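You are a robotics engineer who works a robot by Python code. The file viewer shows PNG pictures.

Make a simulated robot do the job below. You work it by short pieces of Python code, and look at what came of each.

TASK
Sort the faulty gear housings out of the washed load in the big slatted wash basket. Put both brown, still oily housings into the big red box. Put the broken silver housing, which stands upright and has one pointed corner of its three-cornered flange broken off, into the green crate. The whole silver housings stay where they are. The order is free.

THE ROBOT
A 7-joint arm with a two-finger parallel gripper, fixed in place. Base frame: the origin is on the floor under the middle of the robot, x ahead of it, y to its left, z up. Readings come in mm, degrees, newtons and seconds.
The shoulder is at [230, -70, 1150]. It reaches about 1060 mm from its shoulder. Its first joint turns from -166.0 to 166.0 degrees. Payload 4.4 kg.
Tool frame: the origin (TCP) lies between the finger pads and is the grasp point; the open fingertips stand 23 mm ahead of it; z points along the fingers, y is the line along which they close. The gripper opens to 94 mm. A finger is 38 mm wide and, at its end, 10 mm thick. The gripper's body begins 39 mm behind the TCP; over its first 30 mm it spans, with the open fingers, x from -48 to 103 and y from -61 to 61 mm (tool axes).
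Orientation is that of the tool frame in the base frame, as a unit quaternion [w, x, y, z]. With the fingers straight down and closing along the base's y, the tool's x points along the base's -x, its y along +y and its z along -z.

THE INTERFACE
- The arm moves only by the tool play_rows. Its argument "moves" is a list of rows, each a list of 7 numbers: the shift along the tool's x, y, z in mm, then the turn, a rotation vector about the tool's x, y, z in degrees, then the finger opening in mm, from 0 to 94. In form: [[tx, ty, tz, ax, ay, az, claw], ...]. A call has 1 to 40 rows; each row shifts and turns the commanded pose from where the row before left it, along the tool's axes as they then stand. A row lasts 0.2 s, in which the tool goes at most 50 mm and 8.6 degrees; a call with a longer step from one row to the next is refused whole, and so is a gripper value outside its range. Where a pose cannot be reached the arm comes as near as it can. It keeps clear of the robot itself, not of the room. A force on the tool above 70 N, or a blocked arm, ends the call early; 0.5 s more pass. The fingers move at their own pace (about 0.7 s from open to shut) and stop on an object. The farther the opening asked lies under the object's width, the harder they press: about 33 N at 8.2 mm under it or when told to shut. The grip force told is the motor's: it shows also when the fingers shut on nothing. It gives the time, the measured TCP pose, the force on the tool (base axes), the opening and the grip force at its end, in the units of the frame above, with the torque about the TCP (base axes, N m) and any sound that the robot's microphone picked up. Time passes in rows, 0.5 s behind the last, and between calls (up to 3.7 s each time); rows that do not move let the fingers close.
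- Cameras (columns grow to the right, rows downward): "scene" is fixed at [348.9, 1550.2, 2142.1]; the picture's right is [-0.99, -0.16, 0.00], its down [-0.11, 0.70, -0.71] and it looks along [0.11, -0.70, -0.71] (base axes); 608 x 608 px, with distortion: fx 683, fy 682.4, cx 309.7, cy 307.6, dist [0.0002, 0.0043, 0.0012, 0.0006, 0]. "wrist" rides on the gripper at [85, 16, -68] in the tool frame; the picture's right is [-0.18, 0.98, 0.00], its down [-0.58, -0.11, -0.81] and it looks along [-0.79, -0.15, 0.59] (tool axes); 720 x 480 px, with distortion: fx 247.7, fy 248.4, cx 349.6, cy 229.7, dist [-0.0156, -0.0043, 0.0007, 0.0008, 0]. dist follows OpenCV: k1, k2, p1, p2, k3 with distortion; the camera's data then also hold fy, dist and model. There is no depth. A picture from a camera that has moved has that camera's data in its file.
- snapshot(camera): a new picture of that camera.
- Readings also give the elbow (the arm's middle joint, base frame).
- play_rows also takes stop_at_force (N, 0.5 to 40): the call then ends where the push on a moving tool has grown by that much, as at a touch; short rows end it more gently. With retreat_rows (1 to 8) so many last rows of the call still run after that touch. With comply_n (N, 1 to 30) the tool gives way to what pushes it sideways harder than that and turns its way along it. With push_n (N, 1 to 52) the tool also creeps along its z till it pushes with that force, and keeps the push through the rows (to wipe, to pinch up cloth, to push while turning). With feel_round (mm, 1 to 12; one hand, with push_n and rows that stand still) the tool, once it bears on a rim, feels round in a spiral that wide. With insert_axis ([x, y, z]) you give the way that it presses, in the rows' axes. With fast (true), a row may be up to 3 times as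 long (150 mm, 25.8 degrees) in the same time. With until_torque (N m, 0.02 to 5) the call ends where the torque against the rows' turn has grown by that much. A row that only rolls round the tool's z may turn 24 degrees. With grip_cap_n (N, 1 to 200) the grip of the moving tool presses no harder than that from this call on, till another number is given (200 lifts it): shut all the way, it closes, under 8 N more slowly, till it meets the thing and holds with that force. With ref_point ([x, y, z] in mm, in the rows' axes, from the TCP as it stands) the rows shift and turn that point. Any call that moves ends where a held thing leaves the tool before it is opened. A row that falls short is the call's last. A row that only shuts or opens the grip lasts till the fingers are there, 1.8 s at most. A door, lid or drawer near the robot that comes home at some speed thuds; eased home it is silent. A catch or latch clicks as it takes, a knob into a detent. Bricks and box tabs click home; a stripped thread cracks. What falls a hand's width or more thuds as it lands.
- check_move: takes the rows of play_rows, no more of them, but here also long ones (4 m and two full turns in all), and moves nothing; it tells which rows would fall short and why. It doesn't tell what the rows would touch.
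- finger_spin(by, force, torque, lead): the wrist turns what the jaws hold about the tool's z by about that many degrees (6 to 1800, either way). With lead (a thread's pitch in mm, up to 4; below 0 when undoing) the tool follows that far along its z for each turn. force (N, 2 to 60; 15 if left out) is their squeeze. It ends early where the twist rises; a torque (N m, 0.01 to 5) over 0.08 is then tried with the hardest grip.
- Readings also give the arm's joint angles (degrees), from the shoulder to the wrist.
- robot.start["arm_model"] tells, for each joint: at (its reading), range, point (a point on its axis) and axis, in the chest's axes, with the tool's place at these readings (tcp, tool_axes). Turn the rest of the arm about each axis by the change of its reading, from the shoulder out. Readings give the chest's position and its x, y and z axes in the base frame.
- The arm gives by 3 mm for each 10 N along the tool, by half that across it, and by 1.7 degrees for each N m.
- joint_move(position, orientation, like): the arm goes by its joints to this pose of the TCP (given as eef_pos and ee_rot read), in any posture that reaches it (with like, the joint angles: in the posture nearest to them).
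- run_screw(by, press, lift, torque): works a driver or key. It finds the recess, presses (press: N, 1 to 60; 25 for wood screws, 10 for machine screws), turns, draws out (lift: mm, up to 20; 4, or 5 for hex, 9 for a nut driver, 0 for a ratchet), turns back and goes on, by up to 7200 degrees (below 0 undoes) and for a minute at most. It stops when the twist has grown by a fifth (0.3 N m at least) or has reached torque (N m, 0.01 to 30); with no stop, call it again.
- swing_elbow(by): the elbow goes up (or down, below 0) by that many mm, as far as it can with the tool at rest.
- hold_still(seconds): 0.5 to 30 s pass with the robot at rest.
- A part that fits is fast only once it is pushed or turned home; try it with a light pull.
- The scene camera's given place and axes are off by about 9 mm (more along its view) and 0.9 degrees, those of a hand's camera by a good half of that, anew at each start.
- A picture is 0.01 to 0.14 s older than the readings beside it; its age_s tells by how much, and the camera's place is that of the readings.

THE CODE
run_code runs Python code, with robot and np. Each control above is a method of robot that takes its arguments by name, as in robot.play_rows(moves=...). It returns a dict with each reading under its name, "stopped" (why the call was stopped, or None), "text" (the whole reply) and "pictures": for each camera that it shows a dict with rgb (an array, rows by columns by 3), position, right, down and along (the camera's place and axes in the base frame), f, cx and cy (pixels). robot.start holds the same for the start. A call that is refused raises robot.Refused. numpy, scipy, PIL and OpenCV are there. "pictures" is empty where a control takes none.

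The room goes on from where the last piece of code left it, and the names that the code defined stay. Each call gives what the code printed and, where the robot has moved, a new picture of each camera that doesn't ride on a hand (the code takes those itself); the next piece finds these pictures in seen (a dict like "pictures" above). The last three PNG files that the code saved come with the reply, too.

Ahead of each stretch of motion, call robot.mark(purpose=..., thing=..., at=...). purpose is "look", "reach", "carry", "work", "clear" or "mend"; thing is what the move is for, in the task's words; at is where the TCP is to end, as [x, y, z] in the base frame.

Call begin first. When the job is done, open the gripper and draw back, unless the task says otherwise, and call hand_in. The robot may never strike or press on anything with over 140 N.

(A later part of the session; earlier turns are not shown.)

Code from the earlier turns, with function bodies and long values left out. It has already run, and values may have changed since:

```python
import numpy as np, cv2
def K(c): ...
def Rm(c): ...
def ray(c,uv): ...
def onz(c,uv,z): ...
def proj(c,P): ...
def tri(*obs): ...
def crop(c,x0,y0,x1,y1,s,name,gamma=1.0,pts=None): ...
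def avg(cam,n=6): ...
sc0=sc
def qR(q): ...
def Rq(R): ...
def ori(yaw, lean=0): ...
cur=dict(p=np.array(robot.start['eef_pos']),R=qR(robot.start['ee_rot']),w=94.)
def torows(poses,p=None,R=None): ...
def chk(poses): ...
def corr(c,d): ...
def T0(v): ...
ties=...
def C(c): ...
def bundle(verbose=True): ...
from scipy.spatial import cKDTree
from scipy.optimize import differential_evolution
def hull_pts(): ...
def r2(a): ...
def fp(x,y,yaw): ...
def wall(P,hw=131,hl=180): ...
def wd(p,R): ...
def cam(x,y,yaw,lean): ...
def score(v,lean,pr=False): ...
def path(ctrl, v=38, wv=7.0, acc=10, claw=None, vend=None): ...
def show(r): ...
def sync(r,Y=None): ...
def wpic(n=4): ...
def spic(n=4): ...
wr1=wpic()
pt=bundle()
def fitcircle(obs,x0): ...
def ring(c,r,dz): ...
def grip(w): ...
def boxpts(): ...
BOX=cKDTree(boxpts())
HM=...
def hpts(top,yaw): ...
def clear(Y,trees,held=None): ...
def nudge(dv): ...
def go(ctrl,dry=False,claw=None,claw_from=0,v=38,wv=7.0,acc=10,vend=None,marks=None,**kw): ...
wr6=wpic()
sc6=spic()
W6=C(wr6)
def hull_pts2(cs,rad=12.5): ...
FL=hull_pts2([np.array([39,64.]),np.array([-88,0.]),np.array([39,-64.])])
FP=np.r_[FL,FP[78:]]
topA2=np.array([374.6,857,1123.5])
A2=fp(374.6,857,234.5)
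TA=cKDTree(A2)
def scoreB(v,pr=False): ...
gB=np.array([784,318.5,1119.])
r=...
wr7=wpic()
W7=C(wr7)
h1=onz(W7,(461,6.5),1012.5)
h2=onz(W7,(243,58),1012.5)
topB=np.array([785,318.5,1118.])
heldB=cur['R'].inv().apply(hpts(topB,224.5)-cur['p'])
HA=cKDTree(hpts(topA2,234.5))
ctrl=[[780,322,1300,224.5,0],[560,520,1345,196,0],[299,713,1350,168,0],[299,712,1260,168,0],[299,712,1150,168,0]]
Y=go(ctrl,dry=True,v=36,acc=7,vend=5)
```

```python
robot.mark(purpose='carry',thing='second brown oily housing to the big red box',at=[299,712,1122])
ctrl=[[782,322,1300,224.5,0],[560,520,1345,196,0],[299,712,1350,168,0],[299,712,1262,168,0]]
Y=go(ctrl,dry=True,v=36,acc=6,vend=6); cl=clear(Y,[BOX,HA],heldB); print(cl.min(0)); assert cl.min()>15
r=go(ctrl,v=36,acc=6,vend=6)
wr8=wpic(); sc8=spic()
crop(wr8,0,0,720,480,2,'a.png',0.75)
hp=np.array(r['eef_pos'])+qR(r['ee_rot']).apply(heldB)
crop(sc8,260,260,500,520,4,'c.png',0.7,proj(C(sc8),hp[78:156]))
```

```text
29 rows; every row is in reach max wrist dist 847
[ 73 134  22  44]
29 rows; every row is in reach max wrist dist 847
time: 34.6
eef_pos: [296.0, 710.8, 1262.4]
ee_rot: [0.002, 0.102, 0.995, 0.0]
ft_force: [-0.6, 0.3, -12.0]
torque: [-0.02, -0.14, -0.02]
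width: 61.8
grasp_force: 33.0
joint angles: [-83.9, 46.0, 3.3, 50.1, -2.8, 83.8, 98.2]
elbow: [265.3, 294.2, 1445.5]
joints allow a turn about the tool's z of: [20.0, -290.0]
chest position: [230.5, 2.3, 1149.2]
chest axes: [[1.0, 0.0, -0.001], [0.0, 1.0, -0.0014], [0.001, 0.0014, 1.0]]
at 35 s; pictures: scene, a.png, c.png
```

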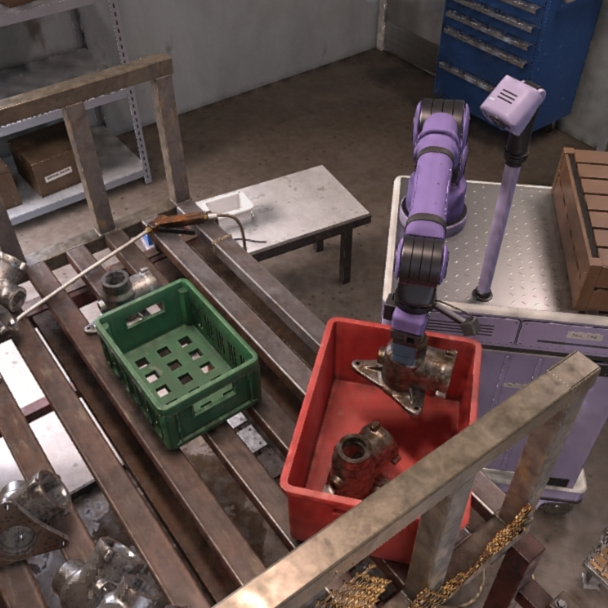

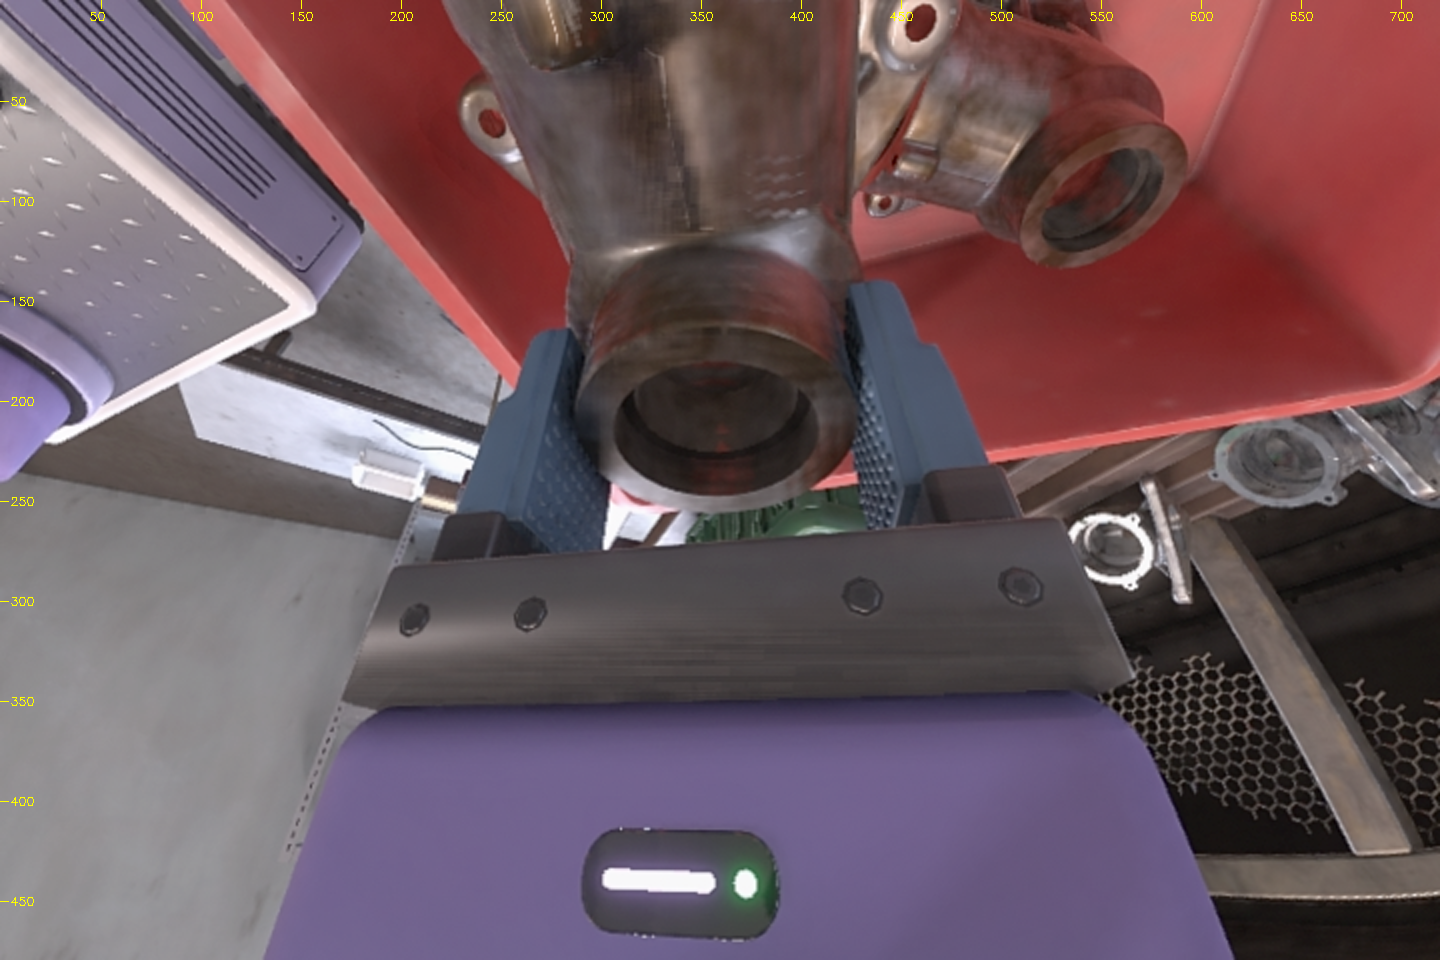

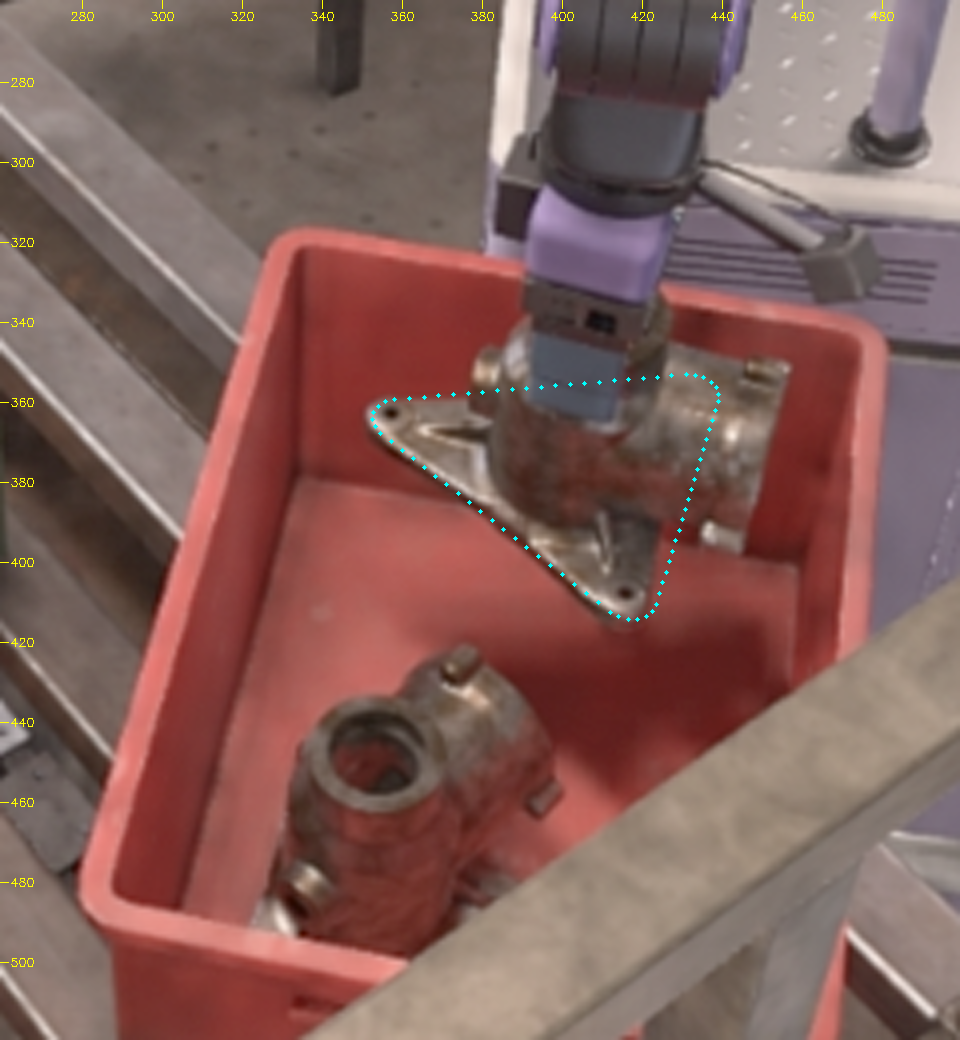

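```python
r=go([[299,712,1136,168,0]],v=24,acc=6,vend=5)
assert not r['stopped'] and r['ft_force'][2]<-9
r=go([[299,712,1113,168,0]],v=4,acc=4,stop_at_force=13)
wr9=wpic(); sc9=spic()
crop(wr9,0,0,720,480,2,'a.png',0.75)
crop(sc9,260,280,500,540,4,'c.png',0.7)
```

```text
10 rows; every row is in reach max wrist dist 836
time: 36.8
eef_pos: [297.4, 709.2, 1137.7]
ee_rot: [0.001, 0.102, 0.995, -0.001]
ft_force: [-0.5, -0.5, -12.4]
torque: [-0.02, -0.1, 0.01]
width: 61.8
grasp_force: 33.3
joint angles: [-83.5, 49.2, 3.2, 61.7, -2.7, 69.1, 98.3]
elbow: [273.0, 304.5, 1423.2]
joints allow a turn about the tool's z of: [90.0, -300.0]
chest position: [230.5, 2.3, 1149.1]
chest axes: [[1.0, 0.0, -0.001], [0.0, 1.0, -0.0014], [0.001, 0.0014, 1.0]]
7 rows; every row is in reach max wrist dist 802
time: 38.9
eef_pos: [297.7, 710.7, 1121.9]
ee_rot: [-0.003, 0.102, 0.995, 0.001]
ft_force: [-0.4, -0.1, -12.3]
torque: [0.02, -0.14, 0.0]
width: 61.8
grasp_force: 33.0
joint angles: [-83.3, 49.7, 3.3, 62.9, -2.4, 67.3, 98.1]
elbow: [272.7, 309.4, 1419.4]
joints allow a turn about the tool's z of: [90.0, -300.0]
chest position: [230.5, 2.3, 1149.2]
chest axes: [[1.0, 0.0001, -0.001], [-0.0001, 1.0, -0.0014], [0.001, 0.0014, 1.0]]
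stopped in row 7: the force on the tool changed by as much as was asked; the commanded pose now lies on the row's line, as far along as the tool got
at 39 s; pictures: scene, a.png, c.png
```

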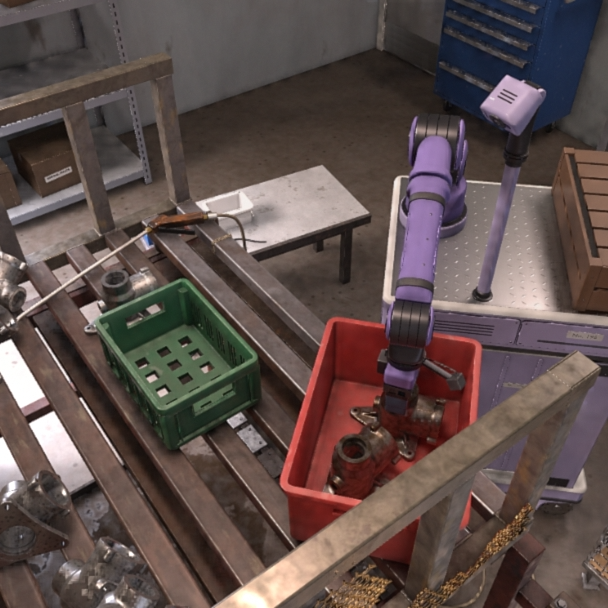

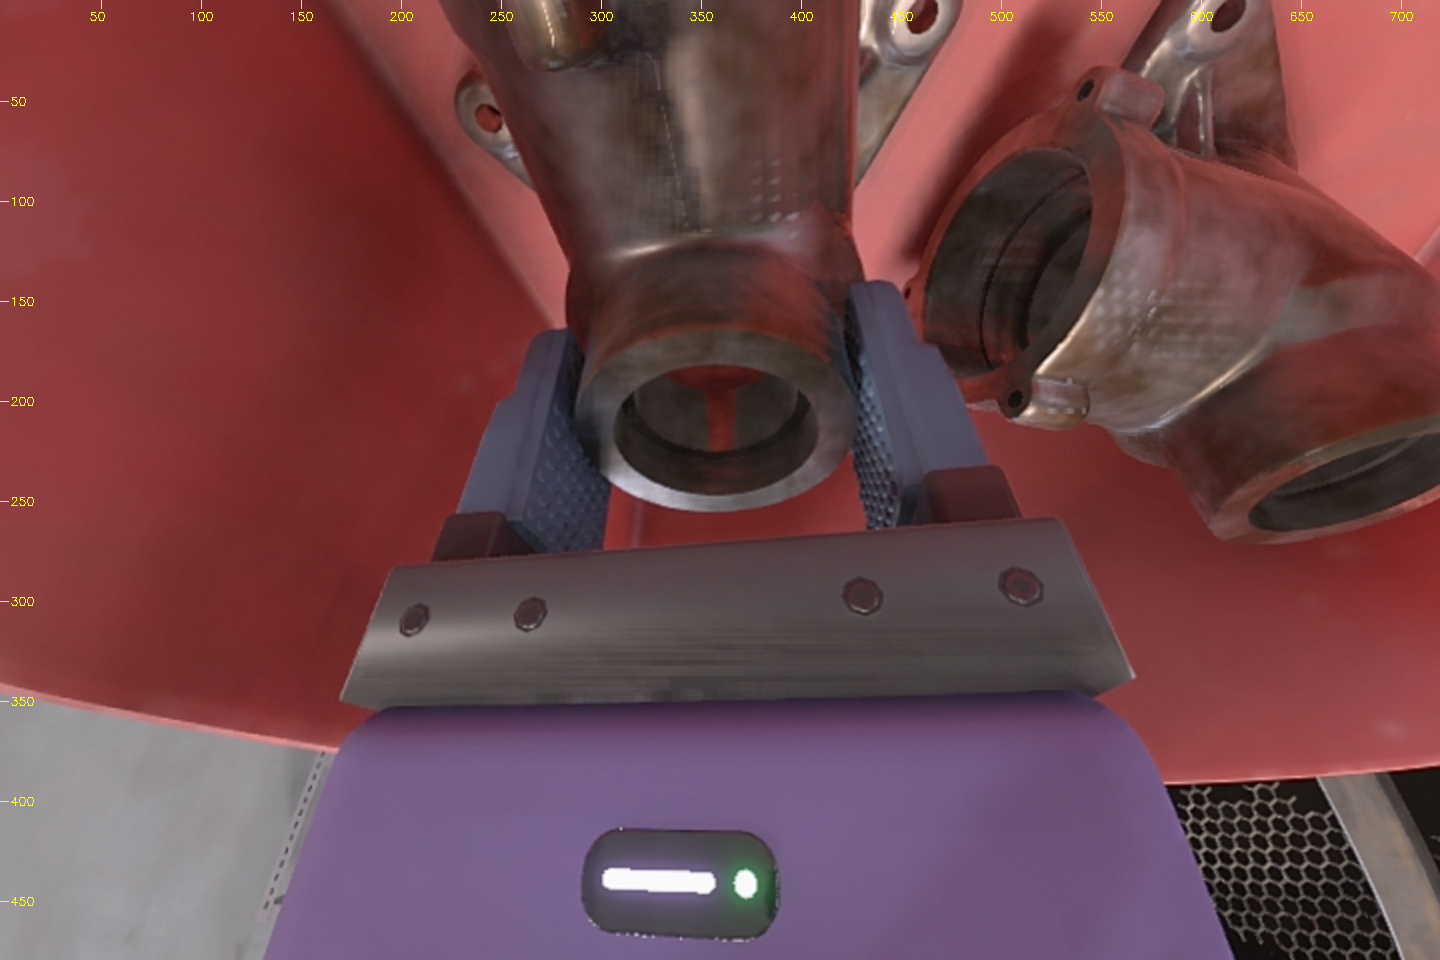

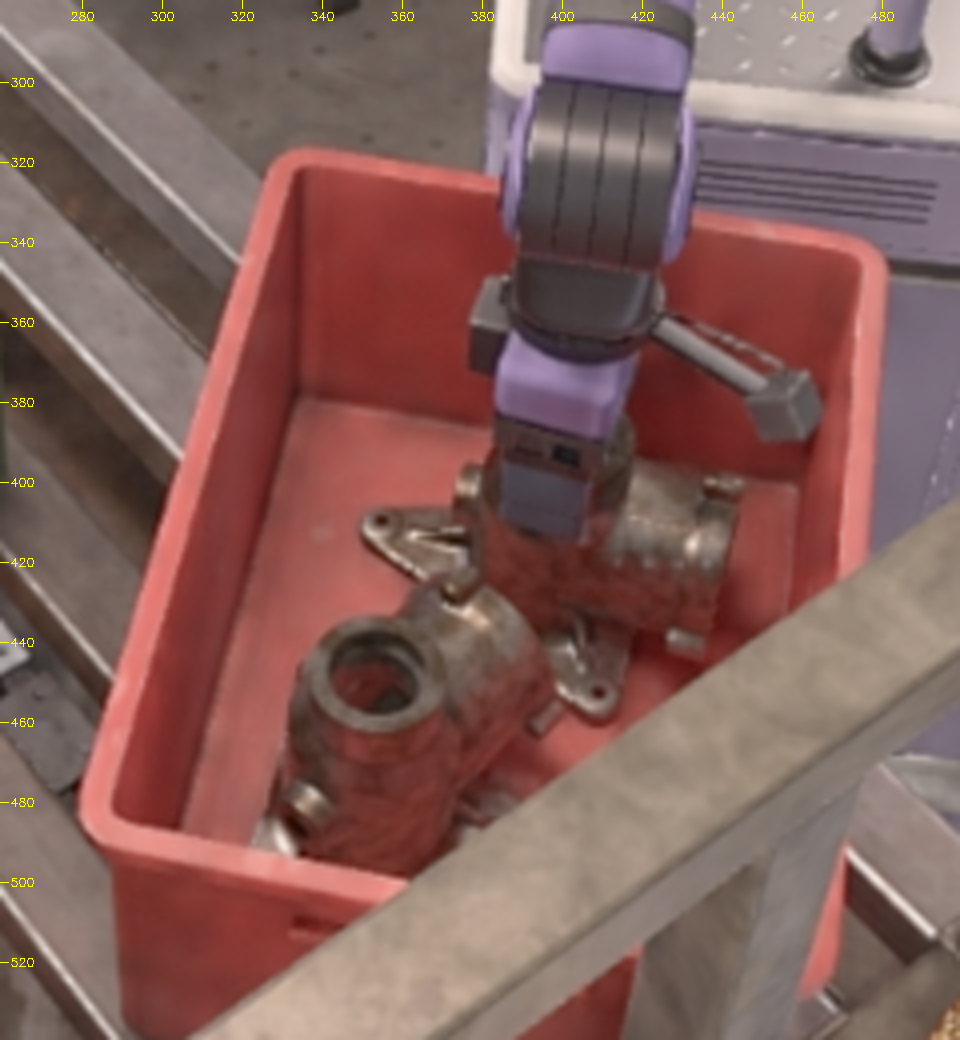

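```python
r=nudge(np.array([0,0,-3.5]))
if r['ft_force'][2]>-9:
    robot.mark(purpose='clear',thing='second brown oily housing',at=[305,708,1250])
    r=grip(82)
crop(sc9,80,265,270,460,5,'a.png',0.75)
crop(wr6,420,110,720,320,4,'b.png',0.8)
crop(wr1,370,0,720,230,3,'c.png',0.8)
```

```text
time: 39.3
eef_pos: [296.8, 709.9, 1121.5]
ee_rot: [0.0, 0.102, 0.995, 0.0]
ft_force: [0.9, 1.0, -3.9]
torque: [-0.2, 0.22, -0.05]
width: 61.8
grasp_force: 33.1
joint angles: [-83.6, 49.7, 3.1, 62.8, -2.6, 67.4, 98.4]
elbow: [271.9, 310.1, 1418.4]
joints allow a turn about the tool's z of: [90.0, -300.0]
chest position: [230.4, 2.1, 1149.2]
chest axes: [[1.0, 0.0, -0.0009], [0.0, 1.0, -0.0012], [0.0009, 0.0012, 1.0]]
time: 41.0
eef_pos: [298.2, 710.7, 1122.0]
ee_rot: [-0.001, 0.102, 0.995, -0.001]
ft_force: [1.1, 0.5, -0.2]
mean force: [-0.08, 0.09, -2.83]
torque: [0.0, 0.0, 0.0]
width: 81.9
grasp_force: 0.2
joint angles: [-83.5, 49.8, 3.2, 62.7, -2.5, 67.5, 98.2]
elbow: [274.7, 309.6, 1420.6]
joints allow a turn about the tool's z of: [90.0, -300.0]
chest position: [230.4, 1.9, 1149.2]
chest axes: [[1.0, 0.0, -0.0009], [0.0, 1.0, -0.0011], [0.0009, 0.0011, 1.0]]
at 41 s; pictures: scene, a.png, b.png, c.png
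```

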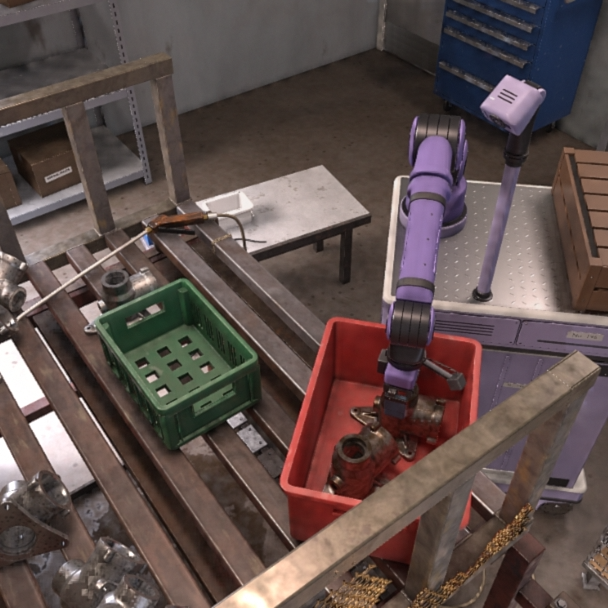

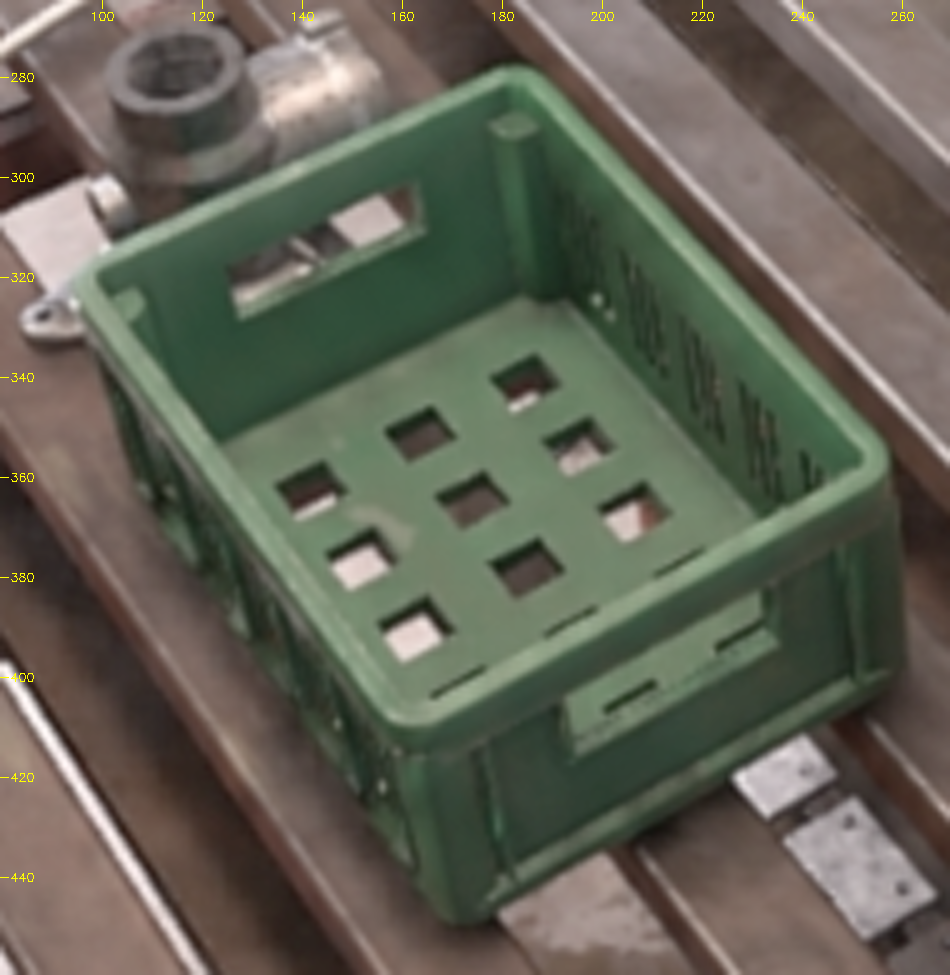

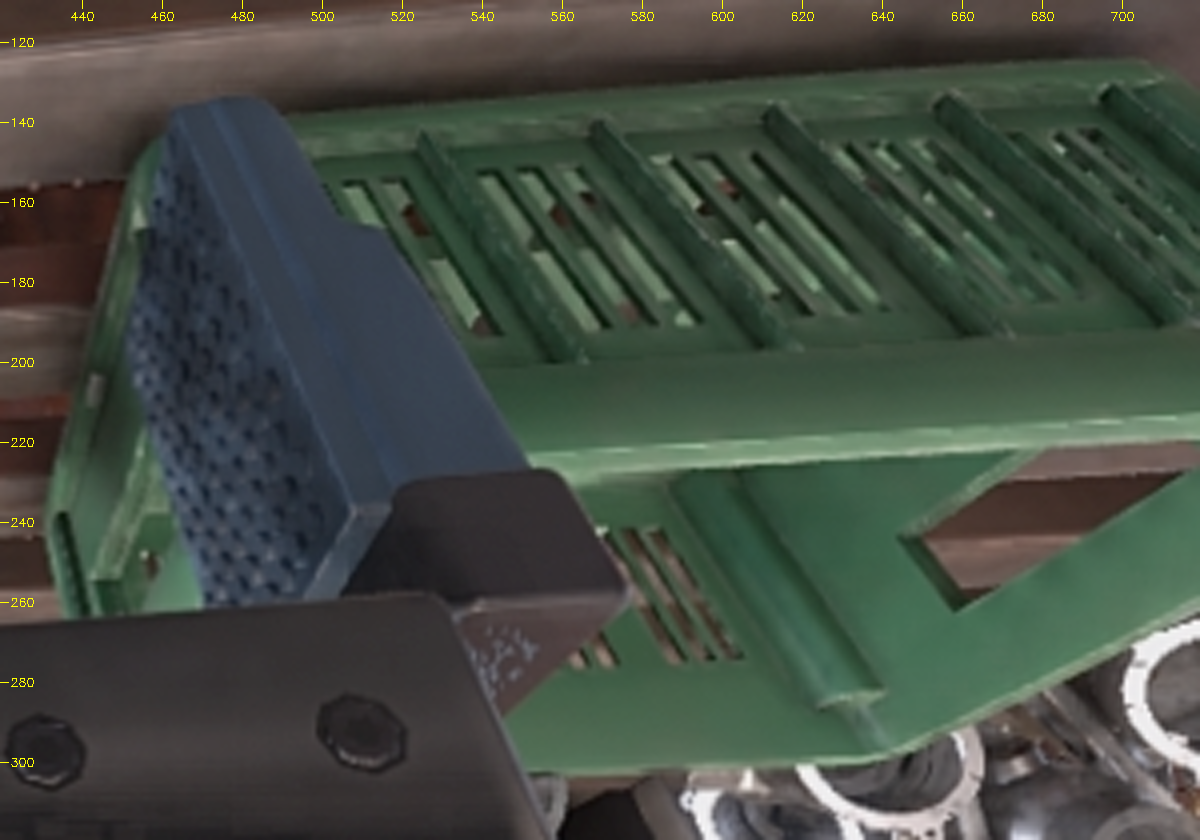

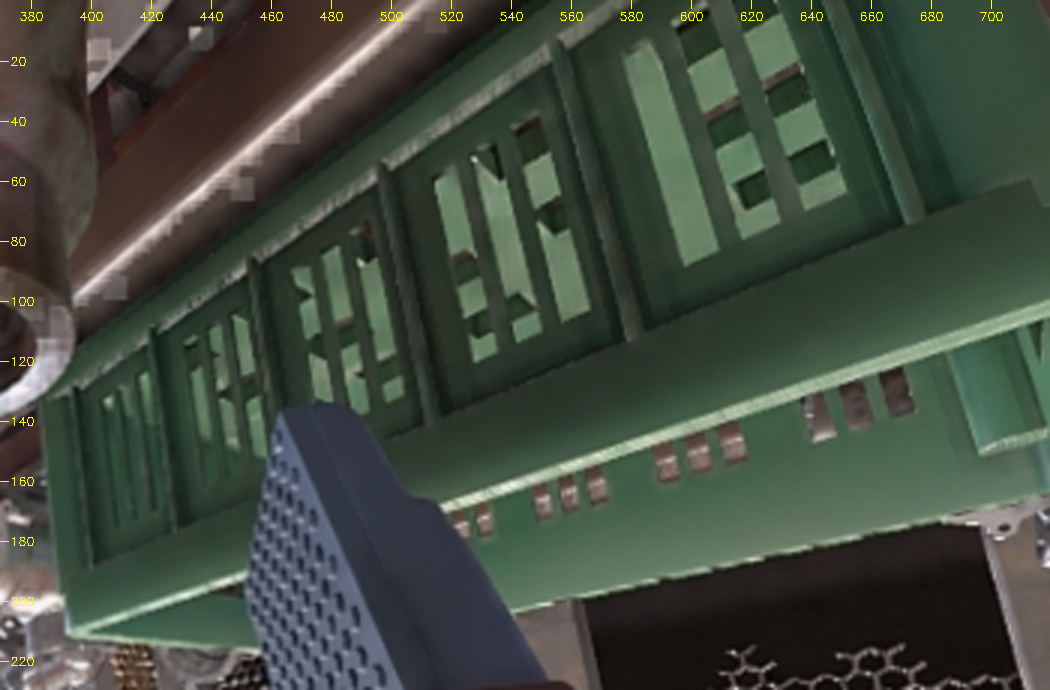

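```python
S=C(sc9)
print('far corner',tri((S,(161.5,406)),(W6,(640,297.5))),tri((S,(161.5,406)),(C(wr1),(719,165))))
for z in (1135,1140):
    inn=[onz(S,p,z) for p in [(182,280.5),(253,355.5),(161.5,406.5),(98.5,319.5)]]
    print(z,inn,np.mean(inn,0),[np.linalg.norm(inn[i]-inn[i-1]).round() for i in range(4)],[np.degrees(np.arctan2(*(inn[i]-inn[i-1])[1::-1])).round(1) for i in range(4)])
    print(' near rim inner (wr6)',onz(W6,(560,228),z),onz(W6,(715,218.5),z),' far rim (wr6)',onz(W6,(560,301),z),onz(W6,(630,298),z),'wr1',onz(C(wr1),(520,168),z),onz(C(wr1),(700,110),z),onz(C(wr1),(560,200),z))
for z in (1005,1009,1013): print(z,'holes',[onz(S,p,z) for p in [(184,341),(141.5,362.5),(162,390),(206,367),(184.5,378)]],'floor edges',onz(S,(124,352.5),z),onz(S,(194,326),z),onz(S,(228,365),z))
print('outer bottom',onz(S,(172,448.5),1000),onz(S,(260,401),1000))
```

```text
far corner (array([ 727.2,  832.2, 1141.8]), [1.1, 1.1]) (array([ 729.9,  830.5, 1141.9]), [1.8, 1.8])
1135 [array([ 789. ,  489.7, 1135. ]), array([ 590.1,  681.8, 1135. ]), array([ 730.6,  828.3, 1135. ]), array([ 926.6,  631. , 1135. ])] [ 759.   657.7 1135. ] [np.float64(197.0), np.float64(277.0), np.float64(203.0), np.float64(278.0)] [np.float64(-134.2), np.float64(136.0), np.float64(46.2), np.float64(-45.2)]
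 near rim inner (wr6) [ 745.3  537.7 1135. ] [ 642.7  641.  1135. ]  far rim (wr6) [ 813.3  768.4 1135. ] [ 737.3  848.7 1135. ] wr1 [ 682.7  609.5 1135. ] [ 607.4  687.7 1135. ] [ 882.2  758.1 1135. ]
1140 [array([ 786.8,  494.9, 1140. ]), array([ 588.9,  686.1, 1140. ]), array([ 728.7,  831.8, 1140. ]), array([ 923.7,  635.6, 1140. ])] [ 757.   662.1 1140. ] [np.float64(196.0), np.float64(275.0), np.float64(202.0), np.float64(277.0)] [np.float64(-134.2), np.float64(136.0), np.float64(46.2), np.float64(-45.2)]
 near rim inner (wr6) [ 744.5  527.8 1140. ] [ 645.7  627.3 1140. ]  far rim (wr6) [ 810.  750. 1140.] [ 736.8  827.4 1140. ] wr1 [ 666.9  601.7 1140. ] [ 596.3  675.1 1140. ] [ 854.   741.1 1140. ]
1005 holes [array([ 784.6,  550.2, 1005. ]), array([ 859.2,  626. , 1005. ]), array([ 791.7,  693.6, 1005. ]), array([ 715.8,  618. , 1005. ]), array([ 753.7,  654.9, 1005. ])] floor edges [ 907.2  603.3 1005. ] [ 774.7  501.1 1005. ] [ 669.6  605.4 1005. ]
1009 holes [array([ 783.1,  553.7, 1009. ]), array([ 857.4,  629.2, 1009. ]), array([ 790.2,  696.6, 1009. ]), array([ 714.5,  621.3, 1009. ]), array([ 752.2,  658. , 1009. ])] floor edges [ 905.3  606.6 1009. ] [ 773.2  504.8 1009. ] [ 668.5  608.7 1009. ]
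1013 holes [array([ 781.5,  557.2, 1013. ]), array([ 855.6,  632.4, 1013. ]), array([ 788.6,  699.6, 1013. ]), array([ 713.2,  624.5, 1013. ]), array([ 750.8,  661.2, 1013. ])] floor edges [ 903.3  610.  1013. ] [ 771.7  508.5 1013. ] [ 667.3  612.  1013. ]
outer bottom [ 730.4  828.6 1000. ] [ 581.9  688.3 1000. ]
at 41 s; pictures: none, as the robot has not moved
```

```python
cc=np.array([755.,660.5]); ca=45.7
def cratepts():
    P=[]
    for z in np.arange(1003,1142,4.6):
        for hw,hl in [(99,138),(104,143),(109,148)]:
            for t in np.linspace(-1,1,70): P+=[[hw*t,hl,z],[hw*t,-hl,z],[hw,hl*t,z],[-hw,hl*t,z]]
        if z<1125:
            for sx in(-1,1):
                for sy in(-1,1):
                    for t in np.linspace(0,16,5): P+=[[sx*(83+t),sy*122,z],[sx*83,sy*(122+t),z]]
    P=np.array(P); P[:,:2]=P[:,:2]@r2(ca).T+cc; return P
CR=cKDTree(cratepts())
topS=np.array([948.,484,1119]); yS=48; LS=34
gS=topS+np.array([0,0,2.])
heldS=ori(yS,LS).inv().apply(hpts(topS,226)-gS)
for dl in (40,45,50,55,60):
    best=None
    for u in range(-6,24,2):
        for l in range(-40,21,5):
            xy=cc+r2(ca)@np.array([u,l]); m=clear(np.array([[*xy,1131,yS+dl,LS],[*xy,1200,yS+dl,LS]]),[CR],heldS).min(0)
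            w=wd([*xy,1268],ori(yS+dl,LS)); s=min(m)-max(0,w-875)*2
            if best is None or s>best[0]: best=(s,u,l,xy,m,round(w))
    print(dl,best)
cur['p']=np.array([298.2,710.7,1121.])
preS=gS-ori(yS,LS).apply([0,0,90]); print(preS)
ctrl=[[300,710,1290,165,2],[600,570,1300,105,20],[855,400,1255,yS,LS],[*preS,yS,LS]]
Y=go(ctrl,dry=True,v=44,wv=7.5)
topB2=np.array([297,711,1123.5]); HB=cKDTree(hpts(topB2,168))
print(np.c_[Y,clear(Y,[BOX,HB,CR])])
chk([(y[:3],ori(*y[3:]),94) for y in Y]+[(gS,ori(yS,LS),94),([945,482,1285],ori(yS,LS),94),([850,585,1285],ori(yS+25,LS),94),([768,655,1275],ori(yS+50,LS),94),([770,657,1128],ori(yS+50,LS),94)])
```

```text
40 (np.int64(12), 8, -25, array([778.5, 648.8]), array([29, 12]), 867)
45 (np.int64(16), 8, -15, array([771.3, 655.7]), array([28, 16]), 873)
50 (np.int64(15), 4, -25, array([775.7, 645.9]), array([30, 15]), 875)
55 (np.float64(8.8422868539285), -2, -30, array([775.1, 638.1]), array([24, 10]), 876)
60 (np.float64(-1.4049184700506885), -6, -35, array([775.9, 631.8]), array([21,  6]), 879)
[ 914.3  446.6 1195.6]
24 rows; every row is in reach max wrist dist 816
[[ 298.3  710.7 1127.1  168.2    0.4   22.    30.   229. ]
 [ 299.1  710.3 1143.1  167.7    0.6   28.    31.   231. ]
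 [ 302.2  708.9 1168.8  166.7    1.    27.    37.   234. ]
 [ 311.   704.8 1203.2  164.3    1.9   26.    63.   238. ]
 [ 330.4  695.7 1240.7  159.8    3.4   47.   100.   227. ]
 [ 360.2  681.9 1269.5  153.4    5.4   72.   133.   204. ]
 [ 394.6  665.9 1286.   146.2    7.6   88.   156.   179. ]
 [ 429.8  649.4 1293.5  139.1    9.8   95.   175.   157. ]
 [ 465.4  632.7 1295.4  131.9   11.9   97.   193.   141. ]
 [ 500.9  615.5 1295.9  124.7   14.   100.   214.   135. ]
 [ 535.9  597.7 1295.6  117.6   16.1  108.   238.   132. ]
 [ 570.6  579.3 1294.4  110.4   18.1  120.   264.   129. ]
 [ 604.9  560.4 1292.4  103.2   20.1  140.   293.   125. ]
 [ 638.7  540.8 1289.6   95.9   22.   166.   324.   121. ]
 [ 672.1  520.5 1285.8   88.7   23.9  196.   357.   117. ]
 [ 705.1  499.7 1281.2   81.5   25.8  229.   390.   112. ]
 [ 737.8  478.3 1275.6   74.2   27.6  262.   416.   108. ]
 [ 772.2  458.1 1268.    67.    29.3  297.   443.   110. ]
 [ 810.   441.  1256.7   59.8   31.1  336.   473.    91. ]
 [ 848.9  431.1 1240.8   53.5   32.6  373.   501.    73. ]
 [ 879.8  431.4 1223.4   49.8   33.5  395.   521.    67. ]
 [ 899.8  437.6 1208.8   48.4   33.9  406.   531.    64. ]
 [ 910.6  443.9 1199.2   48.    34.   411.   535.    62. ]
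 [ 914.3  446.6 1195.6   48.    34.   413.   536.    61. ]]
every row is in reach
at 41 s; pictures: scene
```

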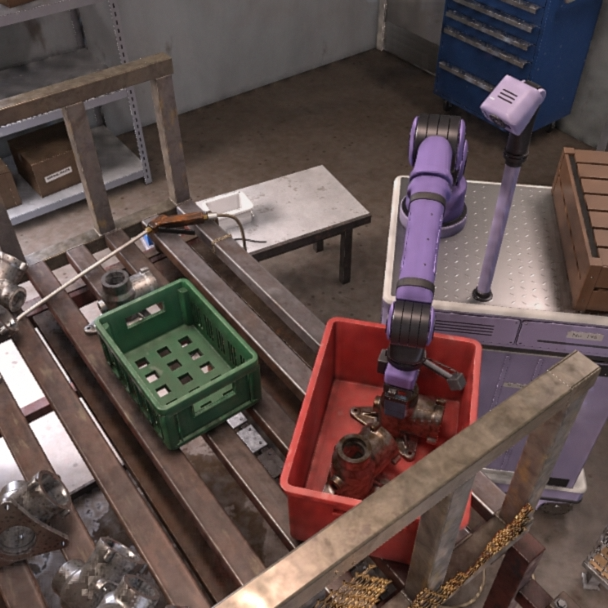

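```python
yS=50
preS=gS-ori(yS,LS).apply([0,0,90])
ctrl=[[299,710,1295,166,2],[600,570,1300,105,20],[858,402,1255,yS,LS],[*preS,yS,LS]]
robot.mark(purpose='reach',thing='broken silver housing',at=gS.tolist())
r=go(ctrl,v=44,wv=7.5,claw=94,claw_from=5)
wr10=wpic(); sc10=spic()
crop(wr10,0,0,720,480,2,'a.png',0.85,proj(C(wr10),np.r_[ring(topS,30.6,0),hpts(topS,226)[78:156]]))
crop(sc10,260,280,500,540,4,'c.png',0.7)
```

```text
24 rows; every row is in reach max wrist dist 816
time: 46.7
eef_pos: [913.6, 443.5, 1197.5]
ee_rot: [-0.122, 0.867, 0.402, 0.269]
ft_force: [0.4, 0.7, -0.3]
torque: [0.02, -0.05, 0.0]
width: 93.6
grasp_force: 0.1
joint angles: [-44.6, 45.2, -17.6, 67.0, 32.9, 39.1, 145.5]
elbow: [493.1, 174.7, 1451.6]
joints allow a turn about the tool's z of: [40.0, -360.0]
chest position: [232.3, 1.1, 1148.6]
chest axes: [[1.0, 0.0, -0.0014], [0.0, 1.0, -0.0006], [0.0014, 0.0006, 1.0]]
at 47 s; pictures: scene, a.png, c.png
```

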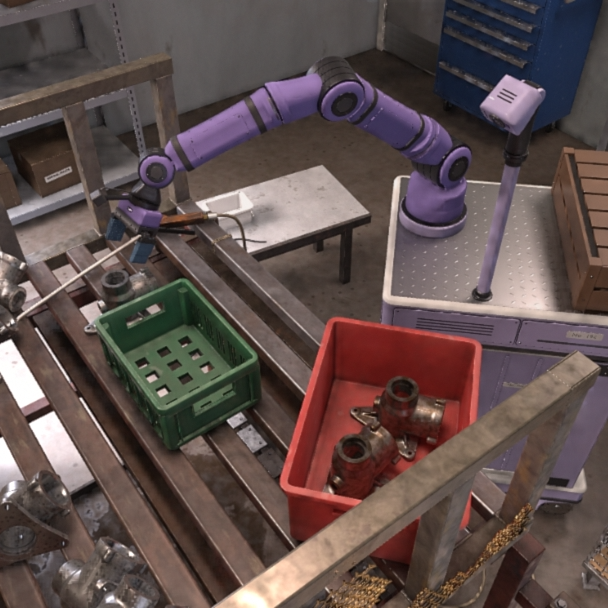

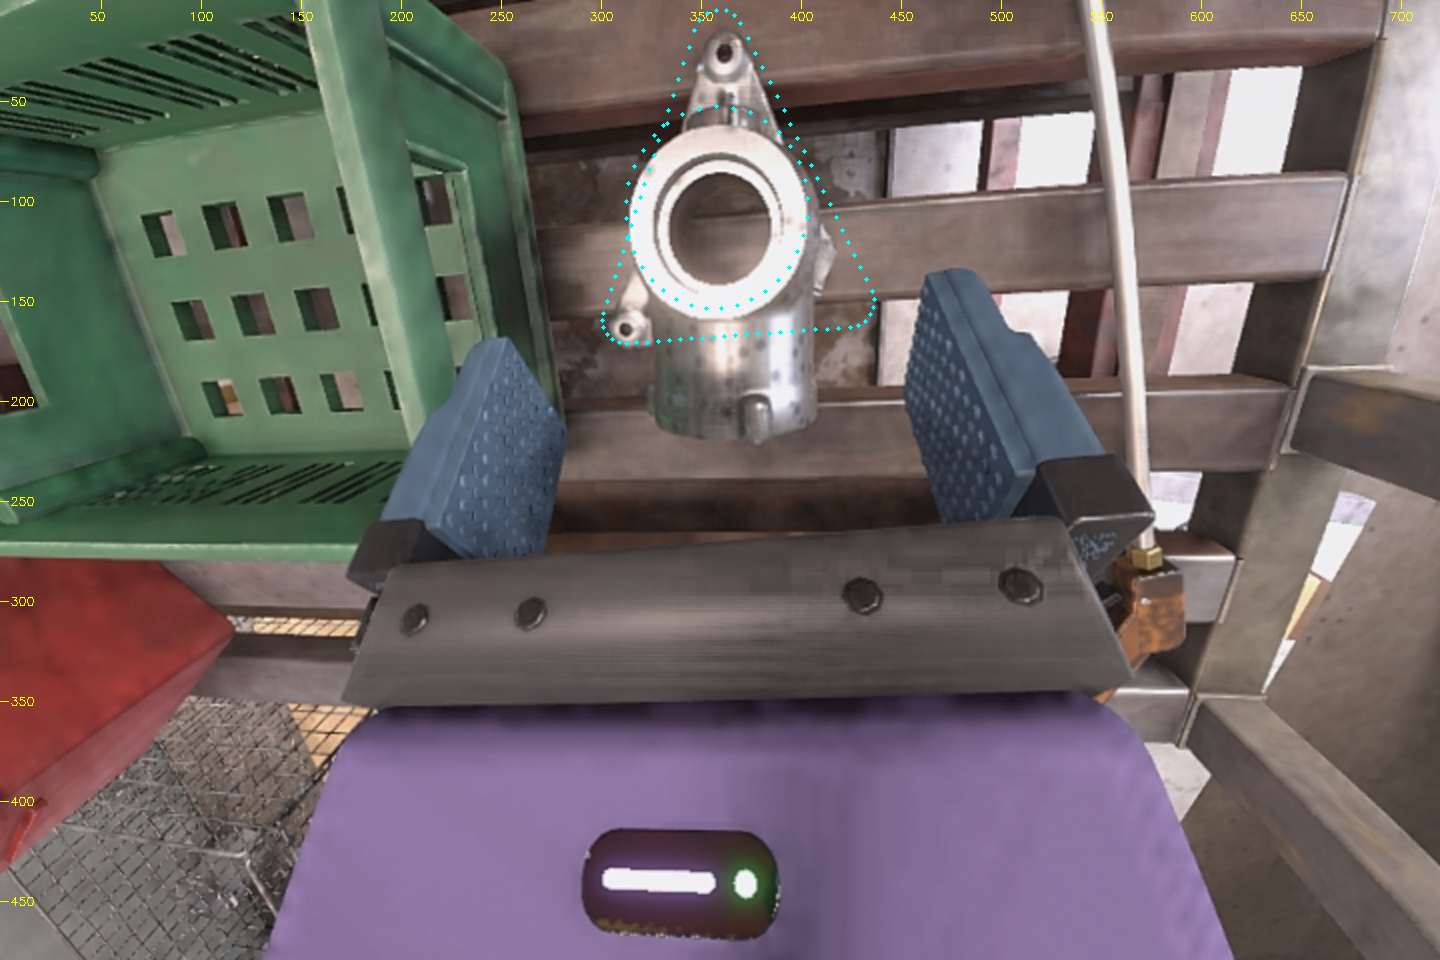

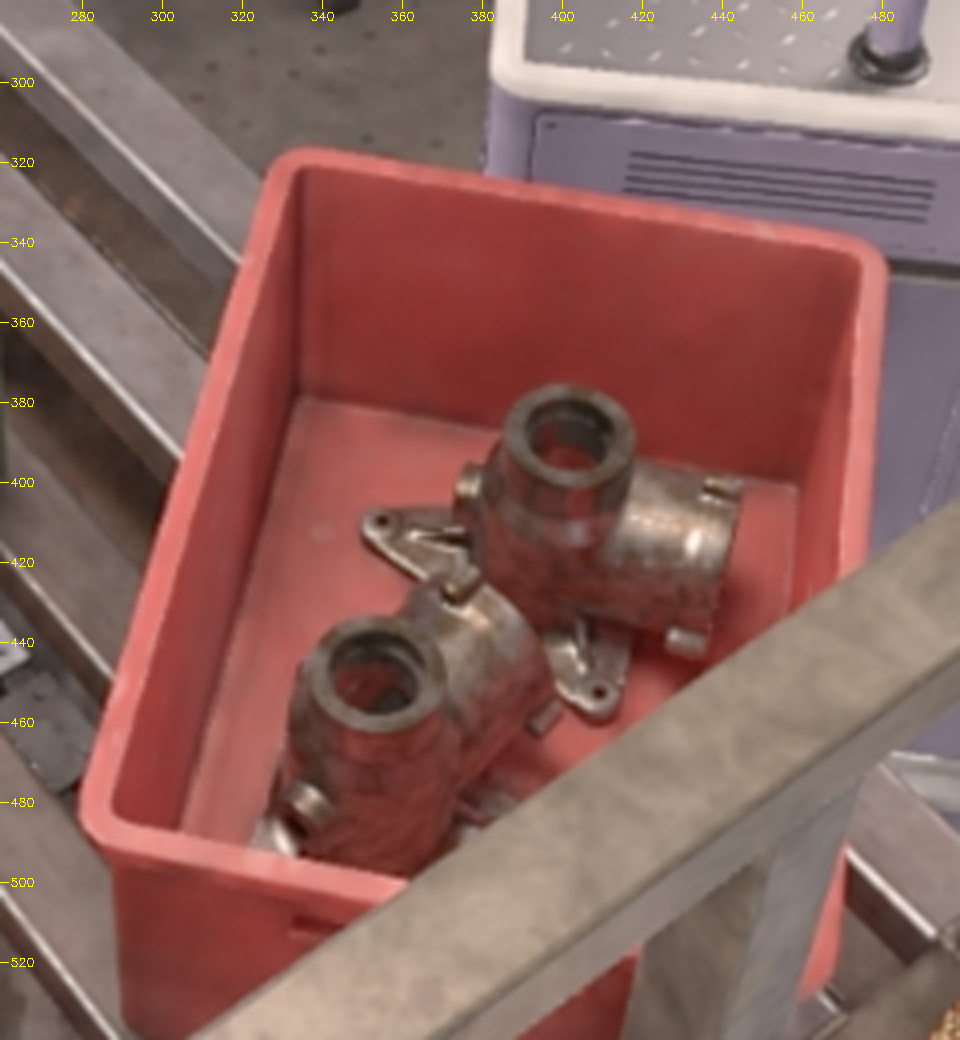

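```python
sc10['kind']='s'
ties['S_hb']=[(sc0,(88,327.3)),(wr10,(361.3,25.8))]
ties['S_h1']=[(wr6,(410.3,191.8)),(wr10,(312.3,164.3))]
ties['B_h1']=[(sc0,(234.7,279.3)),(wr1,(271.5,121.5)),(wr7,(461,6.5))]
ties['B_h2']=[(wr6,(269.5,3)),(wr7,(243,58))]
ties['crate_far']=[(sc0,(161.5,406)),(wr6,(640,297.5))]
ties.pop('A_top',None); ties.pop('B_top',None)
pt=bundle()
W=C(wr10);S=C(sc10)
for z in (1116,1119,1122):
    q=[onz(W,p,z) for p in [(313.5,112),(402.5,109),(358,159),(358,61.5)]]
    print(z,q[0][:2]/2+q[1][:2]/2,q[2][:2]/2+q[3][:2]/2,np.linalg.norm(q[0]-q[1]).round(1),np.linalg.norm(q[2]-q[3]).round(1),onz(S,(114.3,277.3),z))
print('port end',onz(W,(324,203),1060),onz(W,(408,200),1060))
hs=[(82,117),(112,112),(146,107),(97,160),(127,157),(158,154),(111,199),(140,197),(170,196)]
for z in (1009,1013): print(z,[onz(W,p,z)[:2] for p in hs]); print('  ',[onz(S,p,z)[:2] for p in [(184,341),(141.5,362.5),(162,390),(206,367),(184.5,378)]])
CP=CR.data[(CR.data[:,2]>1139)|(CR.data[:,2]<1009)&(CR.data[:,2]>1005)]
qq=proj(W,CP); ok=((CP-W['position'])@W['along']>50)&(np.linalg.norm(qq-[350,230],axis=1)<420)
crop(wr10,0,0,300,300,4,'a.png',0.85,qq[ok][::3])
crop(wr10,280,0,450,240,5,'b.png',1.5)
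```

```text
scene [-0.47, -2.77, 9.5, -0.39, -0.46, -0.4] wrist [-4.86, 0.84, 0.2, 0.21, -0.0, 0.24] cost 12.5 max 2.3
A_h1 [ 541.7  530.4 1014. ]
A_port [ 491.4  469.8 1060.8]
rim_in [ 439.8  607.9 1177.9]
m1 [ 313.1  824.8 1006.8]
m2 [ 382.6  842.  1007.4]
m3 [ 341.2  735.  1006. ]
cart [327.4 276.7 955.9]
B_h1 [ 712.9  338.1 1013.9]
crate1 [ 788.3  486.5 1140.2]
S_hb [1008.2  543.2 1009.6]
S_h1 [ 872.6  497.  1015. ]
B_h2 [ 801.9  248.  1017.3]
crate_far [ 726.2  829.9 1141.6]
1116 [946.3 482.7] [945.4 481.2] 61.1 61.1 [ 947.   480.7 1116. ]
1119 [946.2 482.3] [945.4 480.9] 60.2 60.1 [ 945.2  483.8 1119. ]
1122 [946.1 482. ] [945.3 480.5] 59.2 59.1 [ 943.5  487.  1122. ]
port end [ 861.8  458.  1060. ] [ 920.9  398.5 1060. ]
1009 [array([721.7, 755.2]), array([754.9, 723.4]), array([789.8, 689.7]), array([684.2, 718.4]), array([717.6, 685.5]), array([750.3, 653.4]), array([646.7, 682. ]), array([680.3, 649.1]), array([711.9, 616.3])]
   [array([780.2, 552.2]), array([854.3, 627.5]), array([787.4, 694.6]), array([712. , 619.6]), array([749.6, 656.2])]
1013 [array([724.7, 751.2]), array([757.5, 719.9]), array([791.9, 686.6]), array([687.7, 714.9]), array([720.7, 682.4]), array([752.9, 650.8]), array([650.7, 679. ]), array([683.8, 646.5]), array([715.1, 614.1])]
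   [array([778.7, 555.7]), array([852.5, 630.7]), array([785.9, 697.7]), array([710.7, 622.9]), array([748.2, 659.4])]
at 47 s; pictures: a.png, b.png
```

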